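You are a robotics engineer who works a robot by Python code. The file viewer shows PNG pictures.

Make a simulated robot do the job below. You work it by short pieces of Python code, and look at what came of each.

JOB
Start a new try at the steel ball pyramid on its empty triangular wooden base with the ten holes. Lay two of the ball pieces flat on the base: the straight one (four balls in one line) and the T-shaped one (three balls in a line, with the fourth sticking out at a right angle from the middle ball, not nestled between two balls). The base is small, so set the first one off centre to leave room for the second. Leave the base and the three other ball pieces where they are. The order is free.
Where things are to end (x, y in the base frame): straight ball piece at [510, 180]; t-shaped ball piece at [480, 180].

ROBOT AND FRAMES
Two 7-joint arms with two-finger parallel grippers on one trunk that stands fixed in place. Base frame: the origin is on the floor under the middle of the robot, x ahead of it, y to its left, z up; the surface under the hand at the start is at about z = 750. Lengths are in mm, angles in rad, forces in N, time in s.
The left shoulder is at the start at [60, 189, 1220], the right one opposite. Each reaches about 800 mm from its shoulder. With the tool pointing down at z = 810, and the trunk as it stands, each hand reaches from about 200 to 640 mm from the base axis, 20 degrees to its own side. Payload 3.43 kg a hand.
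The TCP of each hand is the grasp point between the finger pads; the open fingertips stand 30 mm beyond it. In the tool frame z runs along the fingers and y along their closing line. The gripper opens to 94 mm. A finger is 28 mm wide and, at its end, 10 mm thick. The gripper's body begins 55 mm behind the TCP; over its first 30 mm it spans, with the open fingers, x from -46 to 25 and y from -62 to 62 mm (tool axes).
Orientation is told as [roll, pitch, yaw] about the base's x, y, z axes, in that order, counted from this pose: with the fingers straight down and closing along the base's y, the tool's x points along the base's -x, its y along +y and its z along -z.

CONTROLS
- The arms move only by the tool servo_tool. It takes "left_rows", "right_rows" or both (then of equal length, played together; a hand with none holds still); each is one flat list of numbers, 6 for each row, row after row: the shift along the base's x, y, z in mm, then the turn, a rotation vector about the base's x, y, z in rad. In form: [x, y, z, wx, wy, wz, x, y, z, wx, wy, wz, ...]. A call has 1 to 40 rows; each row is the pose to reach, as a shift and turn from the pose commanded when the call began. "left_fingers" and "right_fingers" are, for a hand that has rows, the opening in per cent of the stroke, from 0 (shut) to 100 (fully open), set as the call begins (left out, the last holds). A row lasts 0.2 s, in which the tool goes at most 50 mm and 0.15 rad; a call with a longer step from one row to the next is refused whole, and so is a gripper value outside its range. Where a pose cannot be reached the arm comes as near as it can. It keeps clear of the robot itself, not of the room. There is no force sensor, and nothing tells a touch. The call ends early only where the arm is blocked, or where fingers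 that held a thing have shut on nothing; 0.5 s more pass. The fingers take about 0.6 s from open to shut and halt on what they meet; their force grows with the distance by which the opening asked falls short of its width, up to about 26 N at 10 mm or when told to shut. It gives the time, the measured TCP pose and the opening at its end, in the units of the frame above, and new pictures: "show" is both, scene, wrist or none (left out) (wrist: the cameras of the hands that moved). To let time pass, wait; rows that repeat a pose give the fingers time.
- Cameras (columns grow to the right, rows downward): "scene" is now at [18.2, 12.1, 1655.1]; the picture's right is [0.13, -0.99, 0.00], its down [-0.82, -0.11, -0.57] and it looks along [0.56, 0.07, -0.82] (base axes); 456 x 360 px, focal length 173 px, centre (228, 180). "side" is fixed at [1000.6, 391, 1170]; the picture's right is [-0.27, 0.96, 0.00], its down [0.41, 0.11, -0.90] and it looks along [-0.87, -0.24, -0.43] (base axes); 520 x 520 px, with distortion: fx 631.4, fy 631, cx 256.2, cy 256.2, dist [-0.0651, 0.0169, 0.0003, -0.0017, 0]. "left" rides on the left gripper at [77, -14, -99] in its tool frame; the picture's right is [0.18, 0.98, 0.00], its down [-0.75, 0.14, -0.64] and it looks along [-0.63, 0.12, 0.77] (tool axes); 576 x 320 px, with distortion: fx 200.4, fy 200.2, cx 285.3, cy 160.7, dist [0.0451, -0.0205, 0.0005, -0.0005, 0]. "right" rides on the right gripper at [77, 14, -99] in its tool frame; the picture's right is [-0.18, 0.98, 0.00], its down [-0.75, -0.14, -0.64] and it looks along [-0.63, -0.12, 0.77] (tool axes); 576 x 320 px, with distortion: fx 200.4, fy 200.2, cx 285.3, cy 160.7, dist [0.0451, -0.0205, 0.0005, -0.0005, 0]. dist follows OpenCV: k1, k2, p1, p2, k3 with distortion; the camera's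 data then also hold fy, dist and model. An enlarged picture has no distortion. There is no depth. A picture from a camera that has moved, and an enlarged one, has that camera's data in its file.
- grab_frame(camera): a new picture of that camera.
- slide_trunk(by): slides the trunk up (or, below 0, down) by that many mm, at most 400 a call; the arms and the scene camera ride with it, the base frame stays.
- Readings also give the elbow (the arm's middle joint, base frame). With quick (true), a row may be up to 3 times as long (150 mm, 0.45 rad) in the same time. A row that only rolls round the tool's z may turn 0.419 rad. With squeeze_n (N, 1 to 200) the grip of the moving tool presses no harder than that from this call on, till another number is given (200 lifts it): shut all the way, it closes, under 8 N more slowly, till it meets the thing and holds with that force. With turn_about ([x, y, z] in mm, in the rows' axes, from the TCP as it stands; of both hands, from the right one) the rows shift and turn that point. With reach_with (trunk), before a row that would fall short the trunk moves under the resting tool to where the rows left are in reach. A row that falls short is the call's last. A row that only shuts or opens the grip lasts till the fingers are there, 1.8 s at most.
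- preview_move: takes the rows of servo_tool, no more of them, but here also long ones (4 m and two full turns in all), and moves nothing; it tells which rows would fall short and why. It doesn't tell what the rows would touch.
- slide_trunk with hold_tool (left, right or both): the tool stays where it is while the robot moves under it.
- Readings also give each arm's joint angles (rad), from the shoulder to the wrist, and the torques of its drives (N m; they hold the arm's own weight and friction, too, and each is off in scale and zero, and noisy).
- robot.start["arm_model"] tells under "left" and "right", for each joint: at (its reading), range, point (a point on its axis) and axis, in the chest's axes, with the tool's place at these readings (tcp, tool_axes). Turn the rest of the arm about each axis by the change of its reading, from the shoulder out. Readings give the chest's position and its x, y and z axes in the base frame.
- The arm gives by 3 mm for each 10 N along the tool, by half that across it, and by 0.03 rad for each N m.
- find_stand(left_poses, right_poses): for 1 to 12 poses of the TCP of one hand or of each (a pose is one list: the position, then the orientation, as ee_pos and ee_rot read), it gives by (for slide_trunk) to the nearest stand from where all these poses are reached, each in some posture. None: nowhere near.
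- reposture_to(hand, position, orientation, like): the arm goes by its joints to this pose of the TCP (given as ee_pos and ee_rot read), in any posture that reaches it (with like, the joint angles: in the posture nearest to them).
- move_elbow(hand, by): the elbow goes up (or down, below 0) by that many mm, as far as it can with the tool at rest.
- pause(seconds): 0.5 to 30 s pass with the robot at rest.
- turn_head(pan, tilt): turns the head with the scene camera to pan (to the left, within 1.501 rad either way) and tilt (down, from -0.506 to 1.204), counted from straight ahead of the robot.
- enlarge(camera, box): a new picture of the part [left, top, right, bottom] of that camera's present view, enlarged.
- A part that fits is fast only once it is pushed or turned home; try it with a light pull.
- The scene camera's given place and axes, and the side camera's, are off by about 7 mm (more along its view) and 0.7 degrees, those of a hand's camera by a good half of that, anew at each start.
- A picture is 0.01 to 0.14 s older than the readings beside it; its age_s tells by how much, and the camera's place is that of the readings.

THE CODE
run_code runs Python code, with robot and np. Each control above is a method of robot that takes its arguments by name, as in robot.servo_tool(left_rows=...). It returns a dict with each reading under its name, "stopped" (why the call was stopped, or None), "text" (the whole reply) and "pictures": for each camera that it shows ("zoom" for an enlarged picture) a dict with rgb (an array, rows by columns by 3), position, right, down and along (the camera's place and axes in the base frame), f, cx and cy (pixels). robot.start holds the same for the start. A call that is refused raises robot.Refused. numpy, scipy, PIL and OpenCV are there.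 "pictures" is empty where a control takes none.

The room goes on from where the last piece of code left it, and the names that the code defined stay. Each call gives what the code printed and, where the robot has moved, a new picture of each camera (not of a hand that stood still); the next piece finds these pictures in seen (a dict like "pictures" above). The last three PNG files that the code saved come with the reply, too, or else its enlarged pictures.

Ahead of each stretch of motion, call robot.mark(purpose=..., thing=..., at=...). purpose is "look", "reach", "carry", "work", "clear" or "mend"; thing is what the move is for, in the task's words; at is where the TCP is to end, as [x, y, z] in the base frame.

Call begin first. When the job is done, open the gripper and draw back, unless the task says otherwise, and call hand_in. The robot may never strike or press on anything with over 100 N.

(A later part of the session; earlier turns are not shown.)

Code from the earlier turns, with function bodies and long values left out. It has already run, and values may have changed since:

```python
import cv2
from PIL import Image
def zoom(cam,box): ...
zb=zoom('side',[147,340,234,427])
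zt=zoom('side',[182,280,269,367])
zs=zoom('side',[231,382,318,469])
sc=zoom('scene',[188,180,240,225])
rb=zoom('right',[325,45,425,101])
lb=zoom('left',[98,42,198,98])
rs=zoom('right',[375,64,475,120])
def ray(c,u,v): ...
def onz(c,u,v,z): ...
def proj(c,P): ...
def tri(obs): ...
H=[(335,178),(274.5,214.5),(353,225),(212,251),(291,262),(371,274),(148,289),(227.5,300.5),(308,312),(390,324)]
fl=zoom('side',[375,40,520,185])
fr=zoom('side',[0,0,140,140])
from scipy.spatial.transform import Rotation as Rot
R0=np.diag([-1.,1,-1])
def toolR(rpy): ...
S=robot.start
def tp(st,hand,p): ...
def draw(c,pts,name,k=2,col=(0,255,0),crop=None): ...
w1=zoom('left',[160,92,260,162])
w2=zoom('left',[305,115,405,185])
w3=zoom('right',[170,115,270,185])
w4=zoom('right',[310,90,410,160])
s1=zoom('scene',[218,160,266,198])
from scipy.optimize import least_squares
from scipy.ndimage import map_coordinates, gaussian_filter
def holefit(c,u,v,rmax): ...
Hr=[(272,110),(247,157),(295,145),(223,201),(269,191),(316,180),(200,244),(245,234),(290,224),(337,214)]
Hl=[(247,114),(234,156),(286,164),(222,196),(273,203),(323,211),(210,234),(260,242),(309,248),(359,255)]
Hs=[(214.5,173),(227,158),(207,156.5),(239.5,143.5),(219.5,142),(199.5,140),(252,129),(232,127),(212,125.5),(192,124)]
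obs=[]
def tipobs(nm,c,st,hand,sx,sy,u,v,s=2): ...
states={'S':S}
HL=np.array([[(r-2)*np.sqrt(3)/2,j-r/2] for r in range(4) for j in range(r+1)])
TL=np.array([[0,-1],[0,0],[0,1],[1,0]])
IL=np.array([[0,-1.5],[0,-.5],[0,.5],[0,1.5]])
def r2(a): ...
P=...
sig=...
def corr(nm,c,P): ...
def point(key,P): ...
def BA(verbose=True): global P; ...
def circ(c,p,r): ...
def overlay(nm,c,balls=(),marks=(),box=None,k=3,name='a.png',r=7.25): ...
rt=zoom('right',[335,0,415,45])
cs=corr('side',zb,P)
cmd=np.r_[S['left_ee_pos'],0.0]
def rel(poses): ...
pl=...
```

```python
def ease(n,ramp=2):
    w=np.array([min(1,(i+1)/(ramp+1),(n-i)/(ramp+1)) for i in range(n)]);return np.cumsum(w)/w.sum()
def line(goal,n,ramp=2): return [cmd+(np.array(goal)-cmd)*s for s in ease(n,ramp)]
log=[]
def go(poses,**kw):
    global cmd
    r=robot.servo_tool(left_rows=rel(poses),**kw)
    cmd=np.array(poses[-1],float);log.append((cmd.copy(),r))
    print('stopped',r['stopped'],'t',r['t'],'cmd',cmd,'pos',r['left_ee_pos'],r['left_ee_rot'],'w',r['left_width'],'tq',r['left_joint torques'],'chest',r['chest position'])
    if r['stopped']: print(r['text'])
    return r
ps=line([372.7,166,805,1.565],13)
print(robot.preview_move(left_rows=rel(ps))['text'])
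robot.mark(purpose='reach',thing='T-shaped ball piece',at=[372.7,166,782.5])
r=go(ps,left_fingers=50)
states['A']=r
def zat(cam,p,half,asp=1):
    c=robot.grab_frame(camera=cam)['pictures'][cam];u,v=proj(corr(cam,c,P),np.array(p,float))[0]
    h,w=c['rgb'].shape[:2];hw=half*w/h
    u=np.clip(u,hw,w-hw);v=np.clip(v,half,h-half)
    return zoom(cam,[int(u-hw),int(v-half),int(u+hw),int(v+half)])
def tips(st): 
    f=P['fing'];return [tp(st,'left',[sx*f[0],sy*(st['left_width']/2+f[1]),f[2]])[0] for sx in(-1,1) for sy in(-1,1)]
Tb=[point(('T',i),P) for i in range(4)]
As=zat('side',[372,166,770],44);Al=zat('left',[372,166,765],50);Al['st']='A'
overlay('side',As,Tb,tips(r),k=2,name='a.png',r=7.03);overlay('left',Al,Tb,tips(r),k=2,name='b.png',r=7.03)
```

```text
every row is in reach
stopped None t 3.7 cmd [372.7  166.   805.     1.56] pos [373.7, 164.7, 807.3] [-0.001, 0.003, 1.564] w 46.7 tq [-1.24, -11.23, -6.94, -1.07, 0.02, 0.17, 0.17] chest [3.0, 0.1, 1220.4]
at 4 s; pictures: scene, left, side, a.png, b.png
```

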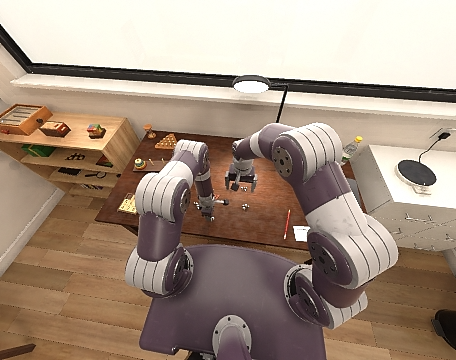

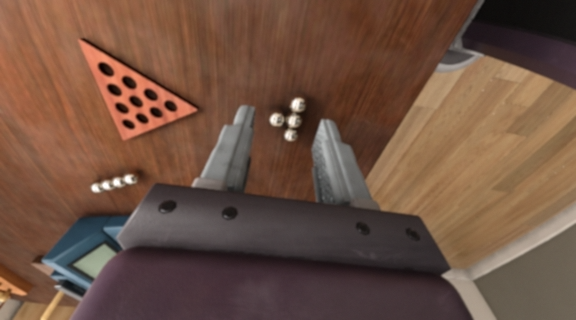

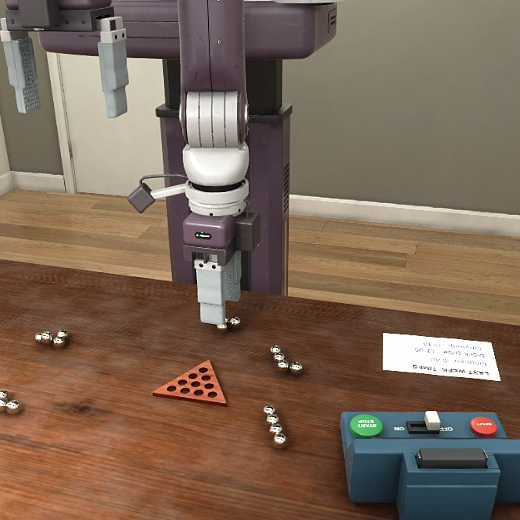

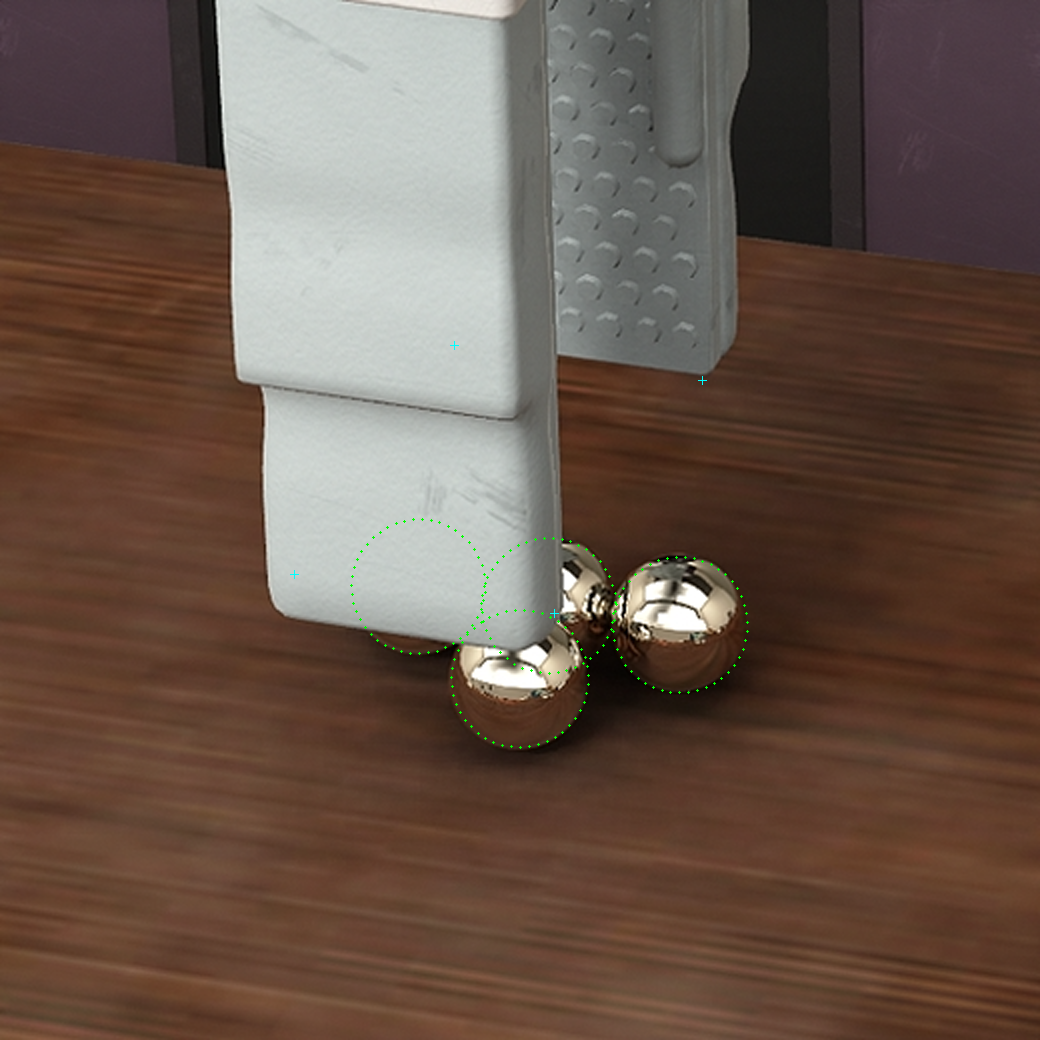

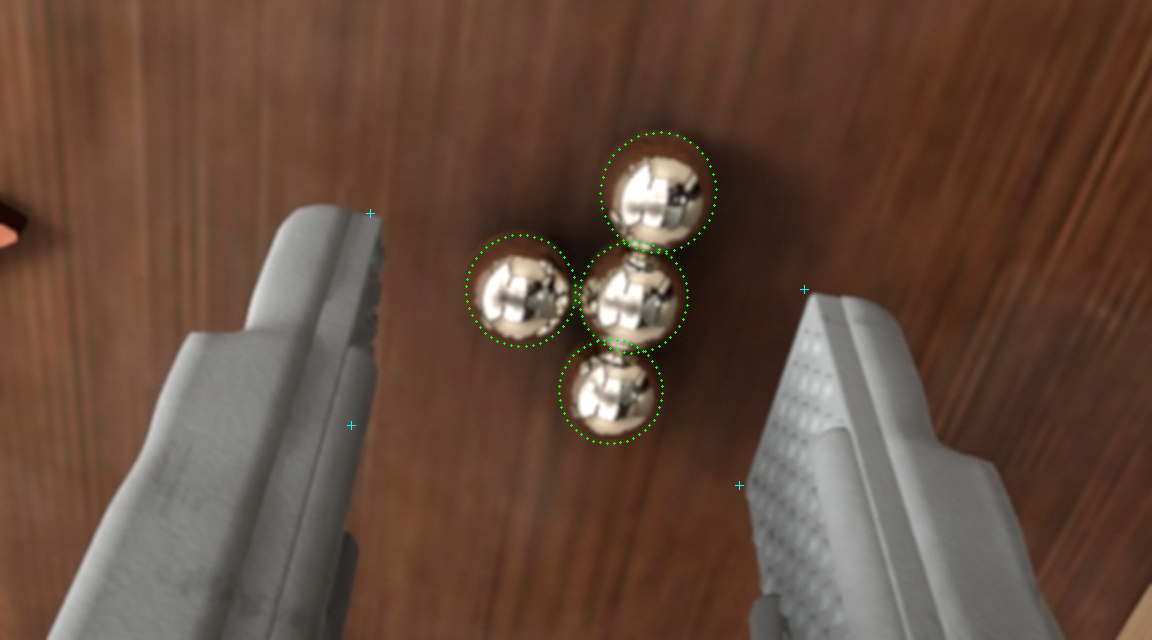

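```python
Ab=zat('left',[495,175,755],55);Ab['st']='A'
for c in(lb,w1,w2): c['st']='S'
camp={'S':S['pictures']['left'],'A':Al}
for k in camp:
    c=camp[k];s=states[k];R=toolR(s['left_ee_rot']);print((c['position']-s['left_ee_pos'])@R, c['right']@R*100,c['down']@R*100,c['along']@R*100)
c=camp['S'];MA=toolR(S['left_ee_rot']).T@np.array([c['right'],c['down'],c['along']]).T;MP=np.array([77,-14,-99.])
def tool(st,h,P):
    s=states[st];q=P.get(('ee',st,h),np.zeros(6))
    return np.array(s[h+'_ee_pos'])+q[:3],Rot.from_rotvec(q[3:]).as_matrix()@toolR(s[h+'_ee_rot'])
def corr(nm,c,P):
    A=np.array([c['right'],c['down'],c['along']]).T;pos=c['position'];q=P[nm]
    if nm=='left' and 'st' in c:
        t,R=tool(c['st'],'left',P);A=R@MA;pos=t+R@MP
    B=A@Rot.from_rotvec(q[3:]).as_matrix();d=dict(c)
    d['position']=pos+A@q[:3];d['right'],d['down'],d['along']=B.T
    return d
def point(key,P):
    if key[0]=='hole': b=P['base'];return np.r_[b[:2]+r2(b[2])@HL[key[1]]*b[4],b[3]]
    if key[0]=='T':
        b=P['T'];l=TL[key[1]]*P['Tsk'][2]
        if key[1]==3:l=r2(P['Tsk'][0])@[P['Tsk'][1],0]
        return np.r_[b[:2]+r2(b[2])@l,P['ball'][0]]
    if key[0]=='I': b=P['I'];return np.r_[b[:2]+r2(b[2])@IL[key[1]]*P['ball'][1],P['ball'][0]]
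    if key[0]=='tip':
        _,st,h,sx,sy=key;f=P['fing'];t,R=tool(st,h,P)
        return t+R@[sx*f[0],sy*(states[st][h+'_width']/2+f[1]),f[2]]
    if key[0]=='pt': return P[key]
P['Tsk']=np.array([.12,14.6,14.3])
for k in [k for k in P if k[0] in('ee','cam')]: del P[k]
def BA(verbose=True):
    global P
    for o in obs:
        if o[2][0]=='tip': P.setdefault(('ee',o[2][1],o[2][2]),np.zeros(6))
        if 'st' in o[1]: P.setdefault(('ee',o[1]['st'],'left'),np.zeros(6))
    ks=list(P);x0=np.concatenate([P[k] for k in ks]);ix=np.cumsum([0]+[len(P[k]) for k in ks])
    un=lambda x:{k:x[ix[i]:ix[i+1]] for i,k in enumerate(ks)}
    def res(x):
        Q=un(x);r=[];cc={}
        for nm,c,key,u,v,s in obs:
            if id(c) not in cc: cc[id(c)]=corr(nm,c,Q)
            r+=list((proj(cc[id(c)],point(key,Q))[0]-[u,v])/s)
        for k in sig:r+=list(Q[k]/sig[k])
        r+=list((Q['fing']-[14,0.7,30])/[1,1,0.7])
        for k in Q:
            if k[0]=='ee': r+=list(Q[k]/[.7,.7,.7,.002,.002,.002])
        return np.array(r)
    sol=least_squares(res,x0,x_scale='jac',loss='soft_l1',f_scale=2,max_nfev=30);P=un(sol.x)
    sd=un(np.sqrt(np.diag(np.linalg.pinv(sol.jac.T@sol.jac))))
    if verbose:
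        for k in P: print(k,np.round(P[k],3).tolist(),'+-',np.round(sd[k],3).tolist())
        r=res(sol.x)
        for i,o in enumerate(obs):
            if np.hypot(*r[2*i:2*i+2])>2: print('  res',o[0],o[2],r[2*i:2*i+2]*o[5])
def addholes(c,idx=range(10),rm=40):
    cc=corr('left',c,P)
    for i in idx:
        u,v=proj(cc,point(('hole',i),P))[0];e=holefit(c,u,v,rm);print(i,np.round([u,v],1),np.round(e[0],1),np.round(e[1],1))
        obs.append(('left',c,('hole',i),*e[0],0.6))
addholes(Ab)
tipobs('left',Al,'A','left',1,-1,380/2,217/2);tipobs('left',Al,'A','left',1,1,812/2,293/2);tipobs('left',Al,'A','left',-1,1,746/2,492/2)
tipobs('side',As,'A','left',-1,1,711/2,375/2)
for i,p in enumerate([(659,194),(633,299),(611,392),(521,292)]): obs.append(('left',Al,('T',i),p[0]/2,p[1]/2,1.5))
BA()
print(tool('A','left',P)[0],cmd)
Tb=[point(('T',i),P) for i in range(4)]
overlay('left',Al,Tb,[point(('tip','A','left',sx,sy),P) for sx in(-1,1) for sy in(-1,1)],box=[170,50,430,260],k=4,name='a.png',r=7.03)
overlay('left',Ab,[],[point(('hole',i),P) for i in range(10)],k=2,name='b.png')
```

```text
[  76.6   -14.7  -100.89] [18.46 98.28 -0.07] [-75.28  14.09 -64.3 ] [-63.19  11.93  76.58]
[ 75.31 -13.21 -99.96] [18.4  98.3  -0.16] [-75.54  14.03 -63.99] [-62.87  11.9   76.84]
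0 [410.7 184.9] [411.6 178.1] [28.5 42.1]
1 [354.1 152.7] [355.7 146.1] [29.4 45.8]
2 [369.1 203.3] [370.6 196.6] [27.  42.1]
3 [293.2 118.1] [295.1 111.4] [30.2 49.6]
4 [312.3 172.6] [314.  165.8] [27.5 45.2]
5 [329.3 221. ] [330.7 214.1] [25.2 41.3]
6 [227.4  80.7] [229.8  74. ] [30.9 54.1]
7 [251.2 139.5] [253.2 132.7] [28.3 49. ]
8 [272.3 191.5] [274.  184.7] [26.  44.7]
9 [291.1 237.9] [292.6 231. ] [23.6 41.2]
side [-1.172, 1.667, 4.13, -0.002, -0.009, 0.006] +- [1.678, 1.435, 1.538, 0.002, 0.002, 0.002]
scene [-6.403, -1.867, 2.262, -0.002, -0.005, -0.001] +- [2.755, 2.391, 3.387, 0.003, 0.003, 0.003]
left [-0.251, -0.241, -1.693, -0.002, -0.002, -0.006] +- [0.411, 0.609, 0.792, 0.003, 0.002, 0.002]
right [0.936, 0.379, -2.001, 0.001, -0.002, 0.004] +- [0.795, 0.836, 1.015, 0.002, 0.002, 0.002]
base [491.735, 175.249, 0.043, 754.566, 14.949] +- [0.579, 0.54, 0.002, 0.916, 0.036]
T [365.965, 166.015, -0.006] +- [0.601, 0.532, 0.015]
I [536.777, 273.377, -1.077] +- [0.697, 0.605, 0.007]
ball [756.895, 14.452] +- [0.931, 0.148]
fing [13.862, 0.812, 30.041] +- [0.13, 0.181, 0.662]
Tsk [0.126, 14.904, 14.48] +- [0.025, 0.372, 0.185]
('ee', 'S', 'left') [0.158, -0.008, 0.171, -0.0, -0.0, 0.0] +- [0.623, 0.608, 0.542, 0.002, 0.002, 0.002]
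('ee', 'S', 'right') [0.156, -0.54, -0.278, 0.0, -0.0, 0.0] +- [0.573, 0.602, 0.544, 0.002, 0.002, 0.002]
('ee', 'A', 'left') [-0.354, 0.325, 0.088, 0.0, -0.001, 0.001] +- [0.554, 0.512, 0.572, 0.002, 0.002, 0.002]
[373.35 165.03 807.39] [372.7  166.   805.     1.56]
at 4 s; pictures: a.png, b.png
```

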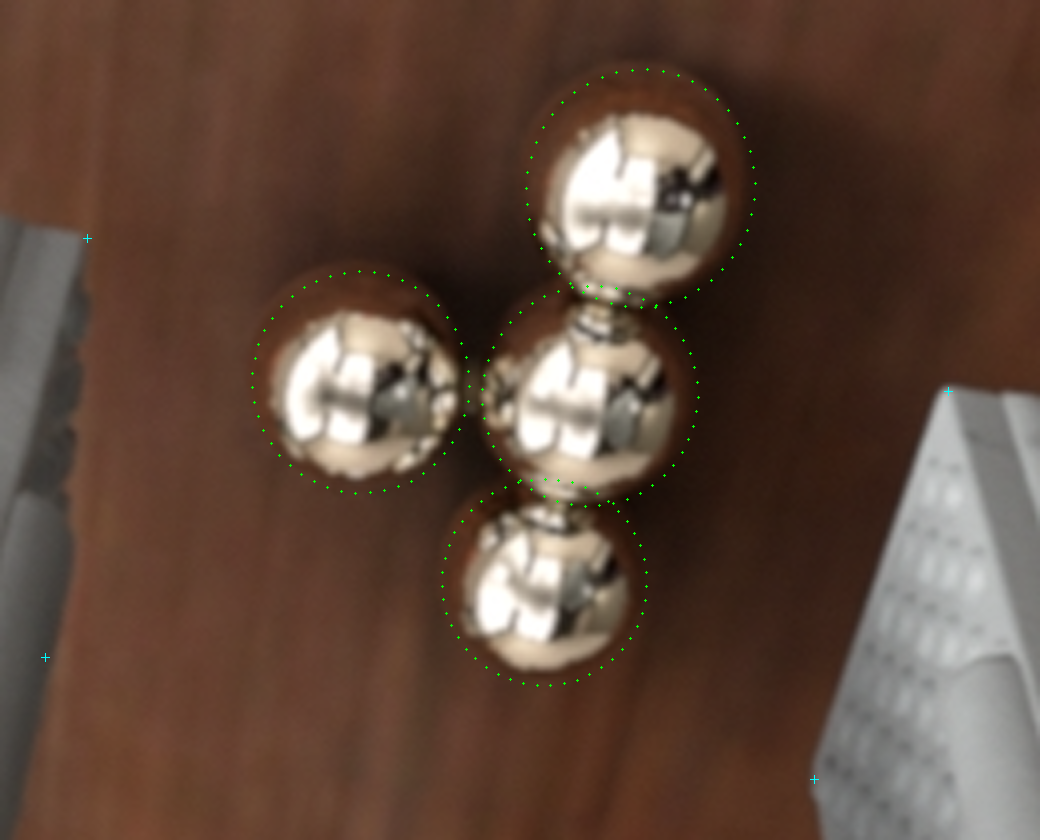

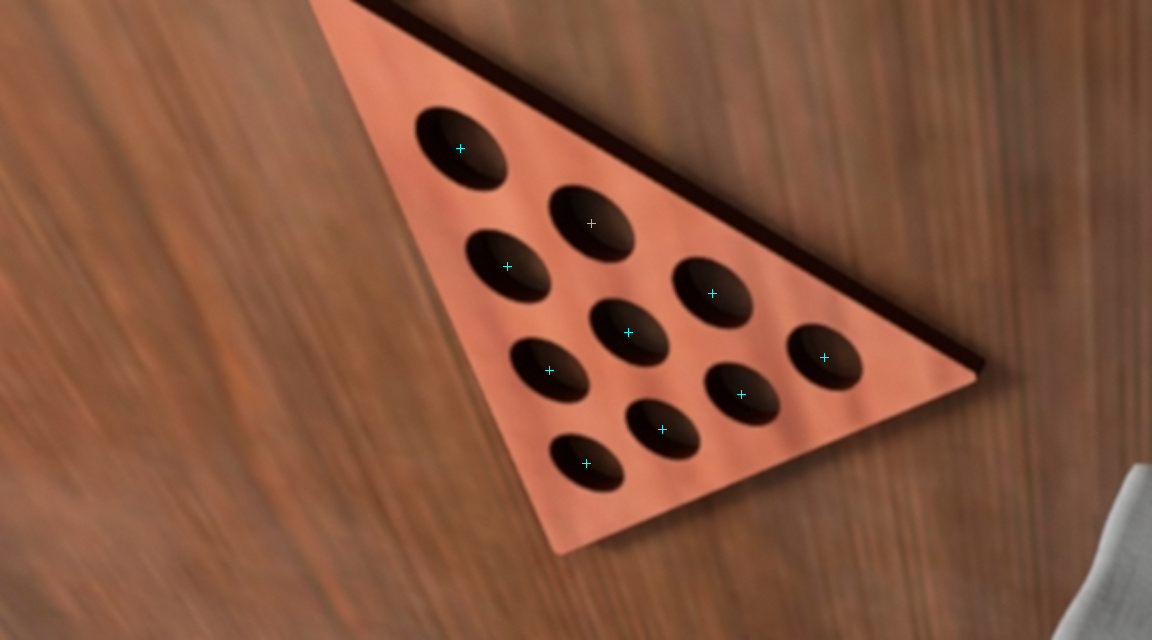

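```python
cmd[:3]=tool('A','left',P)[0]
robot.mark(purpose='reach',thing='T-shaped ball piece',at=[373.4,166.2,782.3])
r=go(line([373.4,166.2,782.3,1.565],3,1))
if not r['stopped'] and abs(r['left_ee_pos'][2]-782.3)<2.5:
    r=go([cmd.copy()],left_fingers=0,squeeze_n=15)
states['B']=r
Bs=zat('side',[372,166,765],44);Bl=zat('left',[372,166,757],40);Bl['st']='B'
overlay('side',Bs,Tb,tips(r),k=2,name='a.png',r=7.03);overlay('left',Bl,Tb,tips(r),k=2,name='b.png',r=7.03)
```

```text
stopped None t 4.6 cmd [373.4  166.2  782.3    1.56] pos [371.5, 165.8, 780.6] [0.005, 0.004, 1.564] w 46.7 tq [-1.32, -11.92, -6.51, -1.34, 0.11, 0.07, 0.12] chest [3.2, 0.2, 1220.4]
stopped None t 6.1 cmd [373.4  166.2  782.3    1.56] pos [371.0, 165.5, 781.0] [0.0, -0.003, 1.564] w 27.9 tq [-1.66, -12.05, -6.26, -1.43, 0.06, 0.12, 0.18] chest [3.0, 0.2, 1220.4]
at 6 s; pictures: scene, left, side, a.png, b.png
```

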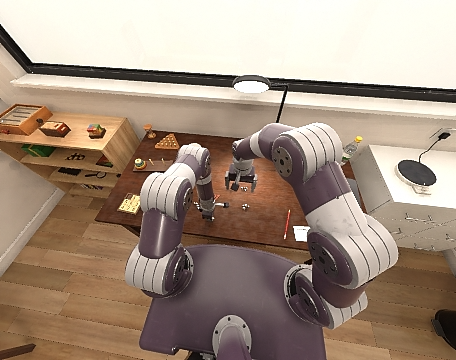

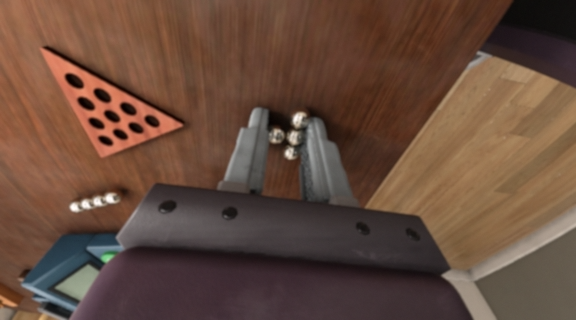

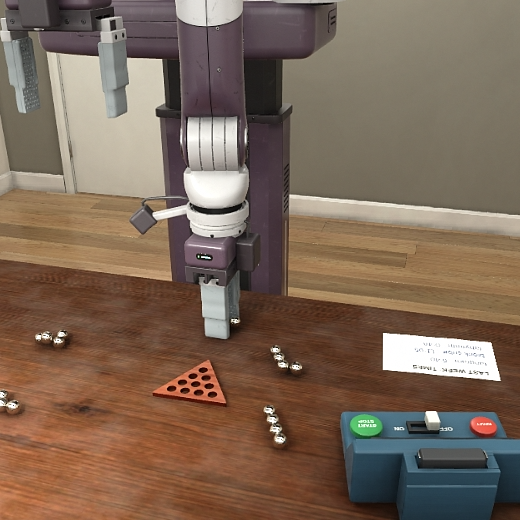

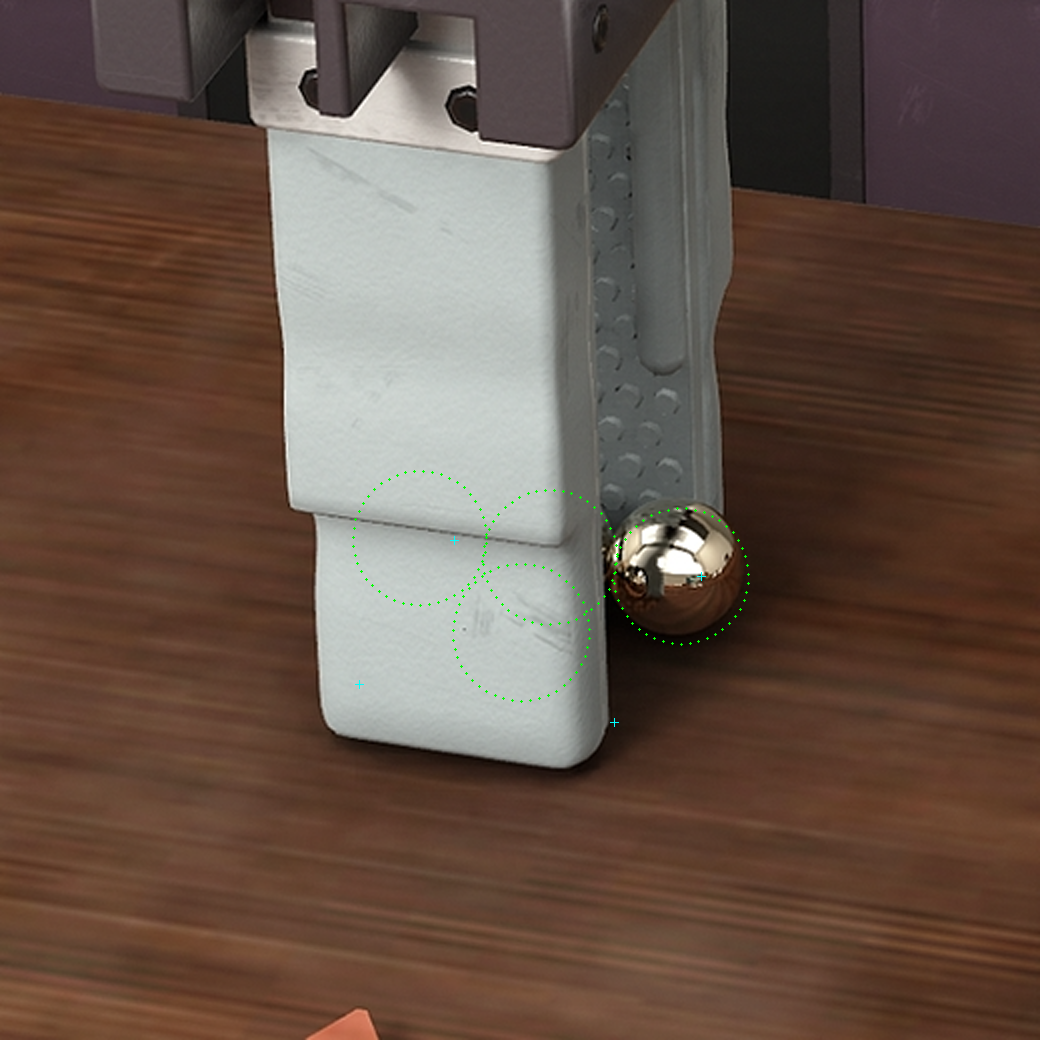

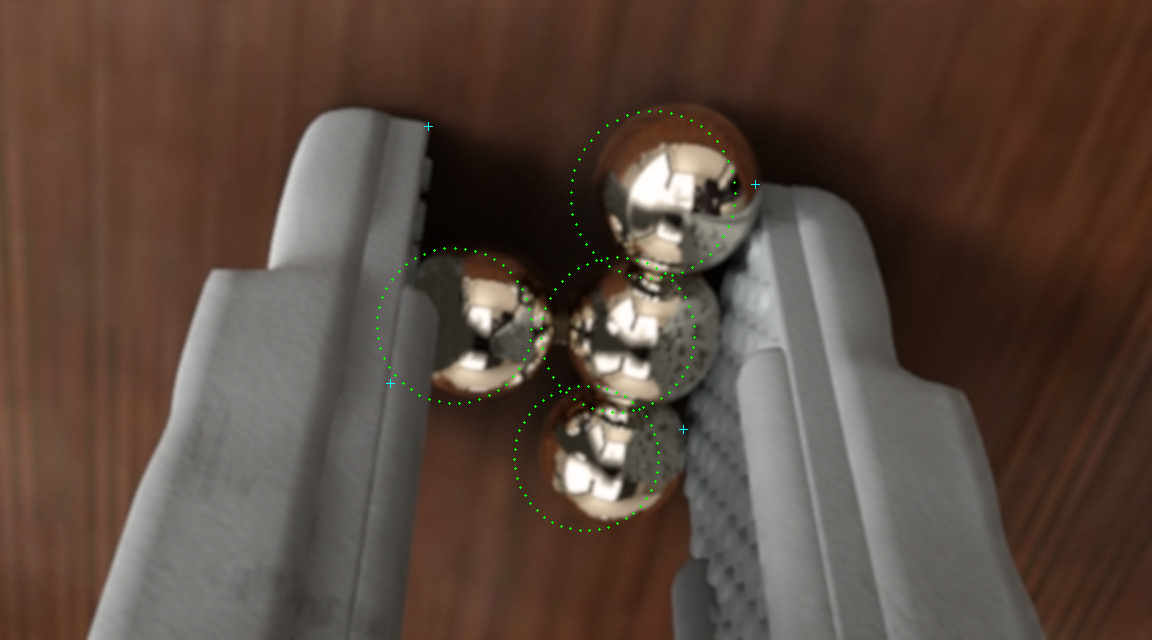

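```python
Bb=zat('left',[495,175,755],55);Bb['st']='B'
addholes(Bb,rm=45)
tipobs('left',Bl,'B','left',1,-1,429/2,123/2)
BA()
t,R=tool('B','left',P);print(t)
cc=corr('left',Bl,P)
Tw=np.array([onz(cc,u/2,v/2,P['ball'][0]) for u,v in[(679,187),(644,330),(613,454),(477,324)]])
Tt=(Tw-t)@R;print(Tw,Tt,sep='\n')
overlay('left',Bl,Tw,[],k=2,name='b.png',r=7.03)
overlay('side',Bs,Tw,[],box=[200,200,420,420],k=3,name='a.png',r=7.03)
```

```text
0 [413.5 179.8] [418.7 179.4] [30.  48.3]
1 [346.6 144.9] [352.7 144.8] [31.1 53.2]
2 [368.1 199.5] [373.8 199.1] [28.1 48.2]
3 [273.7 106.8] [280.3 107.1] [32.1 58.4]
4 [301.  166.3] [307.1 166.1] [28.8 52.4]
5 [324.9 218.2] [330.5 217.7] [26.1 47.4]
6 [193.9  65.1] [201.3  65.7] [33.1 64.8]
7 [228.1 130.2] [234.7 130.3] [29.9 57.7]
8 [257.7 186.7] [263.8 186.3] [27.  51.9]
9 [283.7 236.1] [289.3 235.4] [24.2 47.2]
side [-1.251, 1.773, 3.994, -0.002, -0.009, 0.006] +- [1.652, 1.42, 1.467, 0.002, 0.002, 0.001]
scene [-6.524, -1.995, 1.727, -0.002, -0.005, -0.001] +- [2.759, 2.391, 3.32, 0.003, 0.003, 0.003]
left [-0.353, -0.221, -1.92, -0.002, -0.002, -0.005] +- [0.381, 0.573, 0.752, 0.002, 0.002, 0.002]
right [0.944, 0.334, -2.117, 0.001, -0.002, 0.004] +- [0.782, 0.833, 0.994, 0.002, 0.002, 0.002]
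base [491.528, 175.282, 0.043, 754.282, 14.957] +- [0.513, 0.472, 0.002, 0.857, 0.034]
T [365.658, 166.057, -0.006] +- [0.53, 0.47, 0.015]
I [536.586, 273.455, -1.077] +- [0.638, 0.559, 0.007]
ball [756.613, 14.46] +- [0.869, 0.148]
fing [13.893, 0.856, 30.051] +- [0.125, 0.164, 0.662]
Tsk [0.126, 14.922, 14.492] +- [0.025, 0.372, 0.184]
('ee', 'S', 'left') [0.025, 0.085, 0.134, -0.0, -0.0, -0.0] +- [0.604, 0.587, 0.527, 0.002, 0.002, 0.002]
('ee', 'S', 'right') [0.072, -0.554, -0.373, 0.0, -0.0, 0.0] +- [0.556, 0.565, 0.541, 0.002, 0.002, 0.002]
('ee', 'A', 'left') [-0.658, 0.359, -0.178, 0.0, -0.0, 0.001] +- [0.486, 0.441, 0.487, 0.002, 0.002, 0.002]
('ee', 'B', 'left') [0.497, -0.115, 0.399, 0.0, -0.0, -0.0] +- [0.489, 0.461, 0.533, 0.002, 0.002, 0.002]
[371.5  165.38 781.4 ]
[[364.14 150.63 756.61]
 [363.99 165.44 756.61]
 [363.91 180.04 756.61]
 [379.2  167.62 756.61]]
[[ 14.89   7.26  24.74]
 [  0.08   7.51  24.78]
 [-14.52   7.7   24.83]
 [ -2.21  -7.68  24.79]]
at 6 s; pictures: b.png, a.png
```

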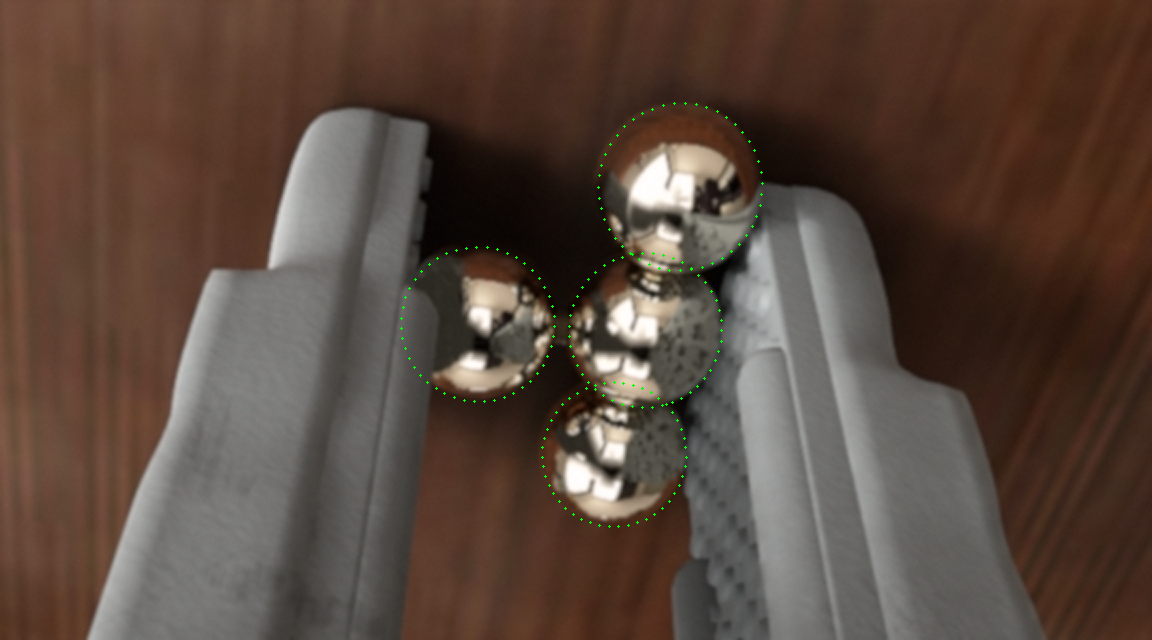

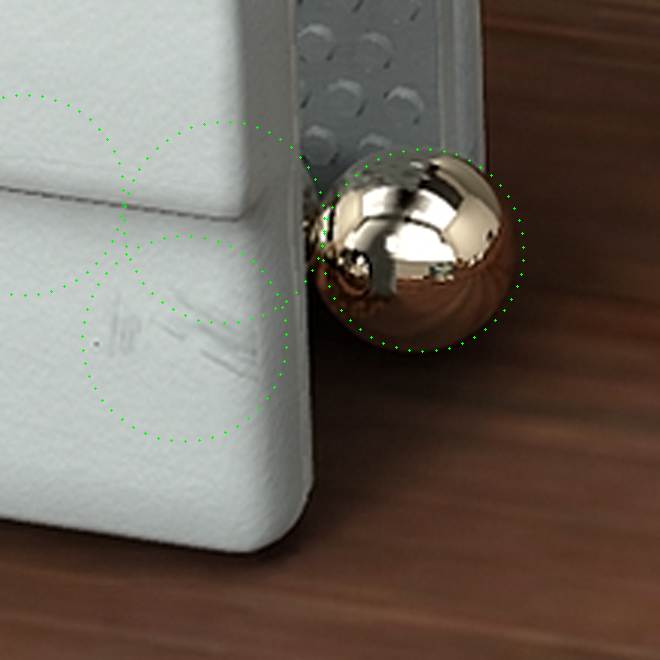

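```python
def target(bt,hs,dz):
    Hh=np.array([point(('hole',i),P) for i in hs]);b=bt@R0.T
    a=np.arctan2(*(Hh[-1]-Hh[0])[1::-1])-np.arctan2(*(b[-1]-b[0])[1::-1])
    xy=Hh.mean(0)[:2]-r2(a)@b.mean(0)[:2]
    return np.r_[xy,Hh[0,2]+dz-b.mean(0)[2],a]
gT=target(Tt[:3],[0,2,5],7.03);print(gT)
def arc(goal,n,h0,h1):
    p0=cmd.copy();p3=np.array(goal,float);p1=p0+[0,0,h0,0];p2=p3+[0,0,h1,0]
    return [(1-s)**3*p0+3*(1-s)**2*s*p1+3*(1-s)*s*s*p2+s**3*p3 for s in ease(n,1)]
cmd[:3]+=[-1,-0.4,-0.5]
robot.mark(purpose='carry',thing='T-shaped ball piece',at=[round(float(x),1) for x in gT[:3]])
r=go(arc(gT+[0,0,9,0],12,50,35))
states['C']=r
Cs=zat('side',[488,178,762],44);Cl=zat('left',[485,176,758],55);Cl['st']='C'
t,R=tool('C','left',P);Hh=[point(('hole',i),P) for i in range(10)]
overlay('side',Cs,t+Tt@R.T,tips(r),k=2,name='a.png',r=7.03);overlay('left',Cl,t+Tt@R.T,Hh,k=2,name='b.png',r=7.03)
```

```text
[482.32 175.9  786.1    0.55]
stopped None t 9.0 cmd [482.32 175.9  795.1    0.55] pos [482.5, 176.1, 793.1] [0.0, 0.0, 0.551] w 27.9 tq [-1.18, -14.46, -8.8, -3.01, 0.08, 0.16, 0.14] chest [3.4, 0.2, 1220.4]
at 9 s; pictures: scene, left, side, a.png, b.png
```

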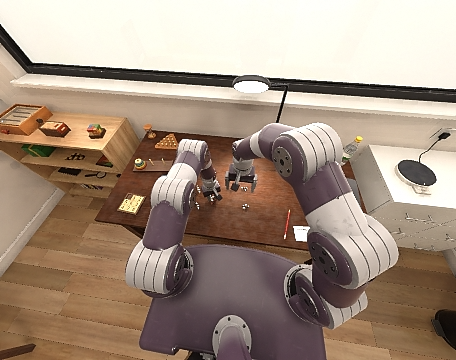

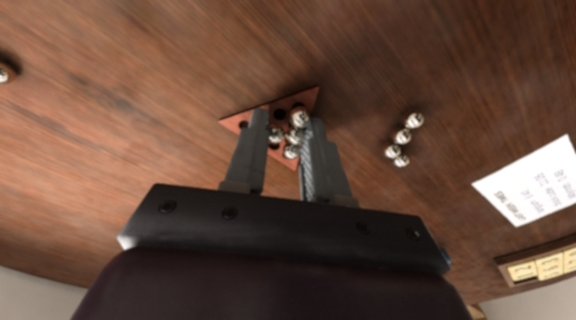

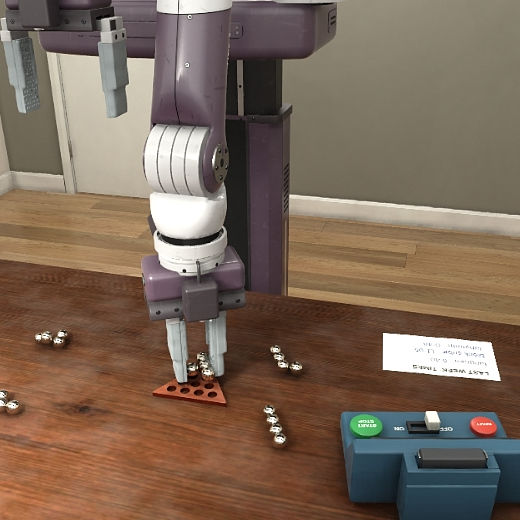

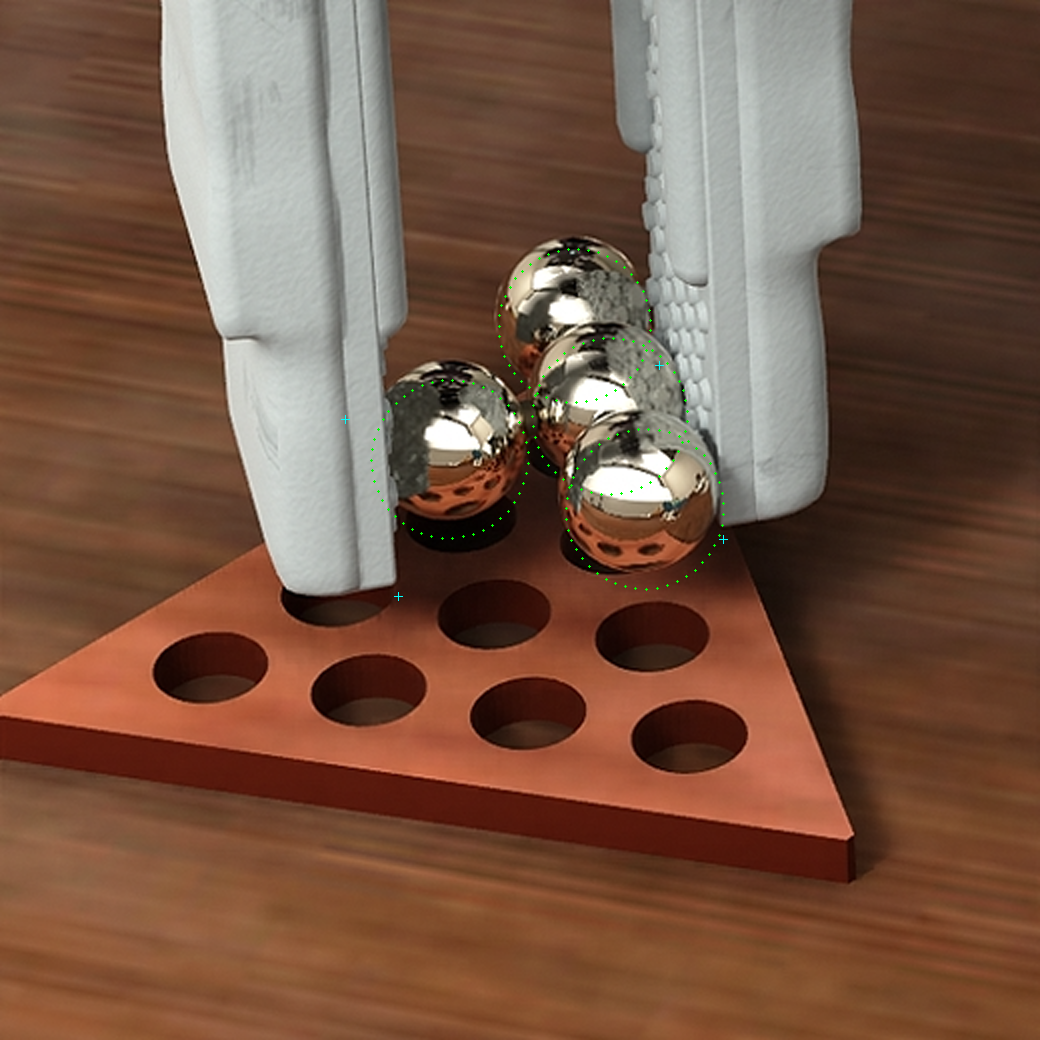

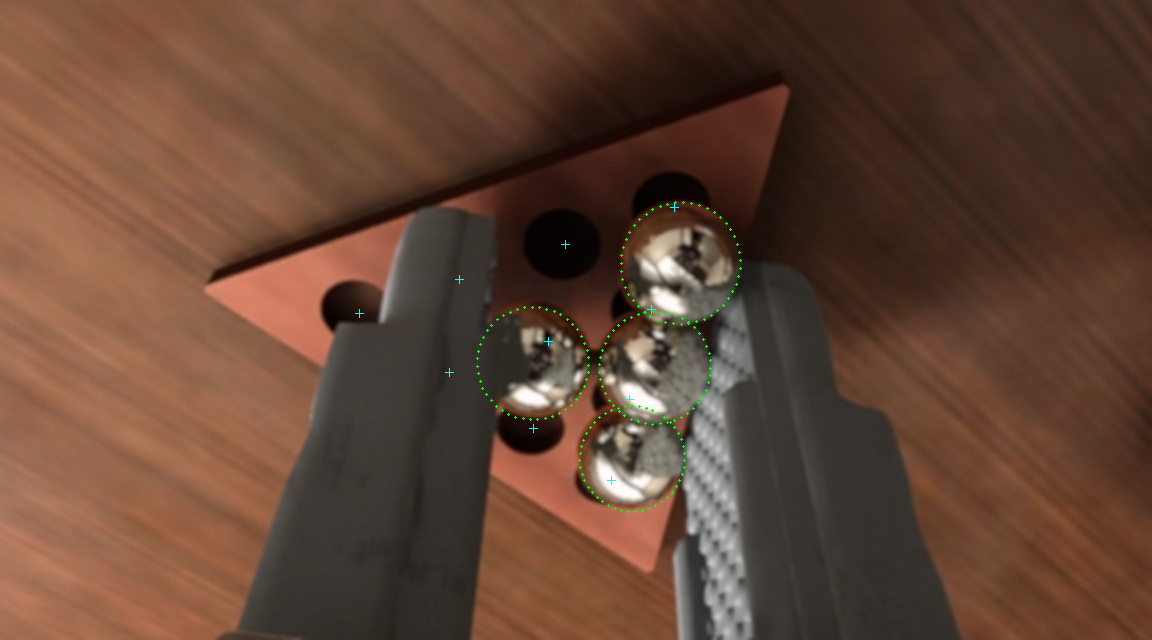

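```python
tipobs('side',Cs,'C','left',-1,-1,396/2,585/2);tipobs('side',Cs,'C','left',-1,1,721/2,527/2)
for i,(u,v) in {1:(562,244),6:(357,312),8:(530,428),0:(671,208)}.items(): obs.append(('left',Cl,('hole',i),u/2,v/2,1))
for i in(4,5,6,7,8,9):
    u,v=proj(corr('side',Cs,P),point(('hole',i),P))[0];e=holefit(Cs,u,v,40);print(i,np.array(e[0])-[u,v])
BA()
t,R=tool('C','left',P);cl=corr('left',Cl,P);cs=corr('side',Cs,P)
print(t)
for (a,b,h) in zip([(573,312),(608,400),(640,491),(447,440)],[(681,263),(655,367),(633,460),(533,363)],[0,2,5,4]):
    p,e=tri([(cs,a[0]/2,a[1]/2),(cl,b[0]/2,b[1]/2)]);print(p,np.round(e,2),p-point(('hole',h),P),(p-t)@R)
```

```text
4 [ 2.43 -3.58]
5 [-1.95 -9.37]
6 [0.29 0.33]
7 [0.32 0.27]
8 [0.3  0.46]
9 [0.22 0.49]
side [-1.146, 1.955, 3.442, -0.002, -0.009, 0.005] +- [1.598, 1.4, 1.357, 0.002, 0.002, 0.001]
scene [-6.346, -1.997, 1.418, -0.002, -0.005, -0.001] +- [2.737, 2.387, 3.286, 0.002, 0.003, 0.003]
left [-0.338, -0.218, -1.94, -0.002, -0.002, -0.005] +- [0.365, 0.568, 0.703, 0.002, 0.002, 0.002]
right [0.844, 0.373, -2.039, 0.001, -0.002, 0.004] +- [0.78, 0.83, 0.959, 0.002, 0.002, 0.002]
base [491.717, 175.348, 0.043, 754.016, 14.969] +- [0.427, 0.399, 0.002, 0.804, 0.032]
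T [365.762, 166.105, -0.005] +- [0.48, 0.427, 0.015]
I [536.793, 273.6, -1.077] +- [0.555, 0.483, 0.007]
ball [756.355, 14.47] +- [0.82, 0.147]
fing [13.89, 0.87, 30.052] +- [0.123, 0.138, 0.662]
Tsk [0.126, 14.931, 14.502] +- [0.025, 0.372, 0.184]
('ee', 'S', 'left') [0.08, 0.268, 0.08, -0.0, -0.0, -0.0] +- [0.595, 0.56, 0.521, 0.002, 0.002, 0.002]
('ee', 'S', 'right') [0.17, -0.64, -0.448, 0.0, -0.0, 0.0] +- [0.542, 0.548, 0.526, 0.002, 0.002, 0.002]
('ee', 'A', 'left') [-0.519, 0.374, -0.351, 0.0, -0.0, 0.001] +- [0.435, 0.405, 0.444, 0.002, 0.002, 0.002]
('ee', 'B', 'left') [0.604, -0.14, 0.27, 0.0, -0.0, -0.0] +- [0.447, 0.428, 0.496, 0.002, 0.002, 0.002]
('ee', 'C', 'left') [-0.364, -0.094, 0.421, 0.0, 0.0, 0.0] +- [0.425, 0.404, 0.454, 0.002, 0.002, 0.002]
[482.14 176.01 793.52]
[465.44 174.33 769.07] [0.12 0.12] [-0.37  0.1  15.05] [15.1   7.31 24.45]
[477.82 182.21 769.14] [0.06 0.06] [-0.62 -0.05 15.12] [ 0.42  7.54 24.38]
[490.29 189.99 769.39] [0.27 0.27] [-0.78 -0.31 15.37] [-14.27   7.65  24.13]
[487.66 170.39 769.35] [0.12 0.12] [-4.06 -4.96 15.34] [-1.77 -7.68 24.17]
at 9 s; pictures: none, as the robot has not moved
```

```python
cmd[:3]=tool('C','left',P)[0]
g=cmd+[0.7,0.1,-7.8,0.005]
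robot.mark(purpose='carry',thing='T-shaped ball piece',at=[round(float(x),1) for x in g[:3]])
r=go(line(g,2,0))
states['D']=r
Ds=zat('side',[488,178,762],44);Dl=zat('left',[485,176,758],55);Dl['st']='D'
Tt2=np.array([[15.1,7.31,24.45],[.42,7.54,24.38],[-14.27,7.65,24.2],[-1.77,-7.68,24.2]])
t,R=tool('D','left',P);Hh=[point(('hole',i),P) for i in range(10)]
overlay('side',Ds,g[:3]+Tt2@R.T,tips(r),k=2,name='a.png',r=7.03);overlay('left',Dl,t+Tt2@R.T,Hh,k=2,name='b.png',r=7.03)
```

```text
stopped None t 9.7 cmd [482.84 176.11 785.72   0.56] pos [482.7, 175.3, 784.6] [0.0, 0.0, 0.553] w 27.9 tq [-1.53, -13.4, -7.49, -2.85, 0.14, -0.11, 0.12] chest [3.4, 0.2, 1220.4]
at 10 s; pictures: scene, left, side, a.png, b.png
```

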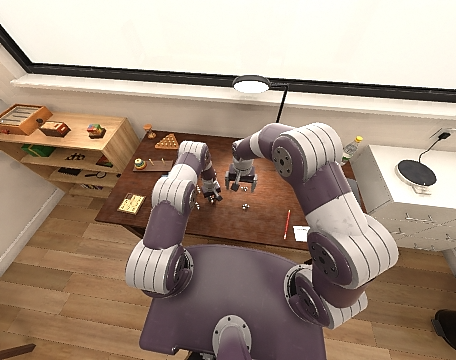

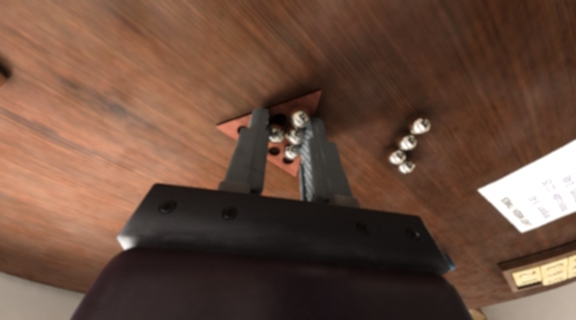

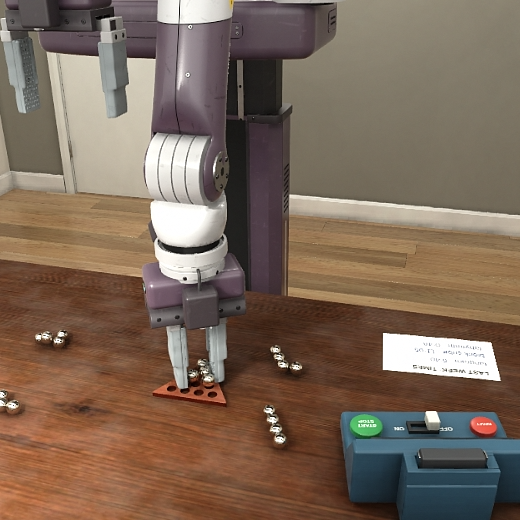

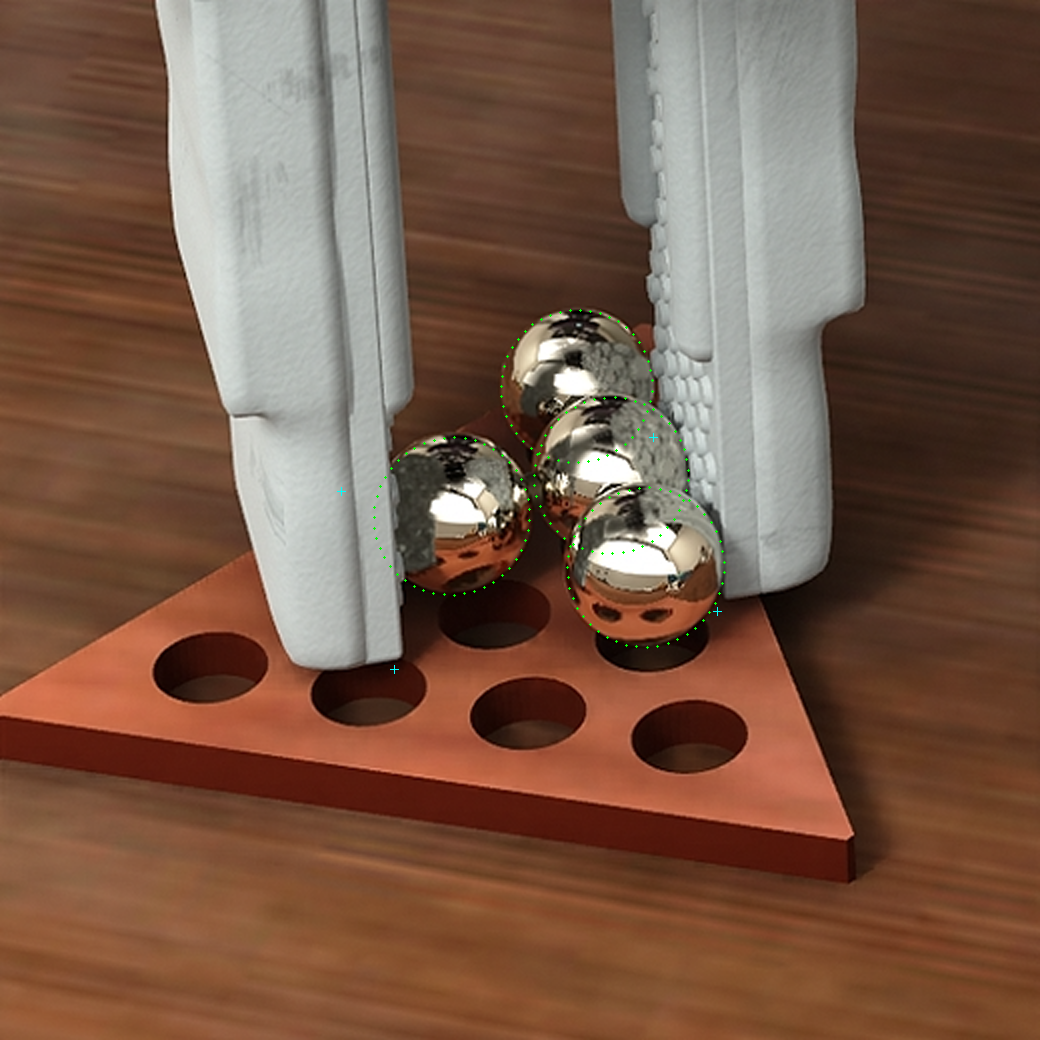

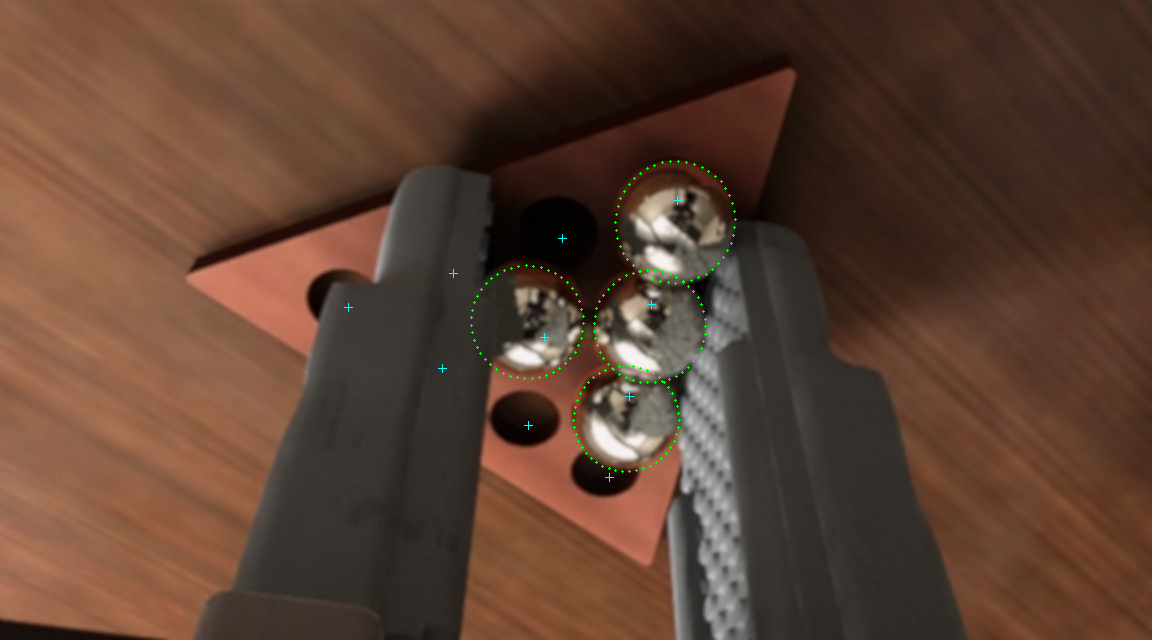

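```python
cr=corr('right',rs,P);print('timer edge',onz(cr,461,290,750),onz(cr,470,200,750))
cmd[:3]=g[:3]
robot.mark(purpose='clear',thing='T-shaped ball piece',at=[round(float(x),1) for x in g[:3]])
r=go([cmd.copy()],left_fingers=42)
gI=np.r_[P['I'][:2],P['ball'][0]+26.3,P['I'][2]];print(gI)
robot.mark(purpose='reach',thing='straight ball piece',at=[round(float(x),1) for x in gI[:3]])
ps=arc(gI+[0,0,16,0],16,75,50)
w=np.r_[0,ease(14,1),1]
for p,s in zip(ps,w): p[3]=cmd[3]+(gI[3]-cmd[3])*s
print(np.array(ps)[:4],np.abs(np.diff(np.array(ps)[:,3])).max())
r=go(ps,left_fingers=78)
states['E']=r
Ib=[point(('I',i),P) for i in range(4)]
Eb=zat('side',[488,178,762],44)
Es=zat('side',[537,273,765],50);El=zat('left',[537,273,757],55);El['st']='E'
overlay('side',Eb,[point(('hole',i),P)+[0,0,5.2] for i in(0,2,5)],[],k=2,name='c.png',r=7.03)
overlay('side',Es,Ib,tips(r),k=2,name='a.png',r=7.03);overlay('left',El,Ib,tips(r),k=2,name='b.png',r=7.03)
```

```text
timer edge [606.3  359.26 750.  ] [568.45 350.47 750.  ]
stopped None t 10.3 cmd [482.84 176.11 785.72   0.56] pos [482.5, 175.7, 784.4] [0.0, 0.0, 0.553] w 39.0 tq [-1.36, -14.79, -8.43, -2.44, 0.04, 0.08, 0.2] chest [3.5, 0.2, 1220.4]
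[536.79 273.6  782.66  -1.08]
[[483.01 176.42 792.93   0.56]
 [484.35 178.84 805.66   0.49]
 [486.83 183.33 816.19   0.37]
 [490.28 189.55 824.62   0.24]] 0.1256656297730394
stopped None t 14.5 cmd [536.79 273.6  798.66  -1.08] pos [536.2, 274.4, 800.4] [-0.006, -0.002, -1.076] w 73.2 tq [-1.7, -15.7, -9.45, -3.48, 0.04, 0.1, 0.16] chest [2.7, 0.4, 1220.0]
at 15 s; pictures: scene, left, side, c.png, a.png, b.png
```

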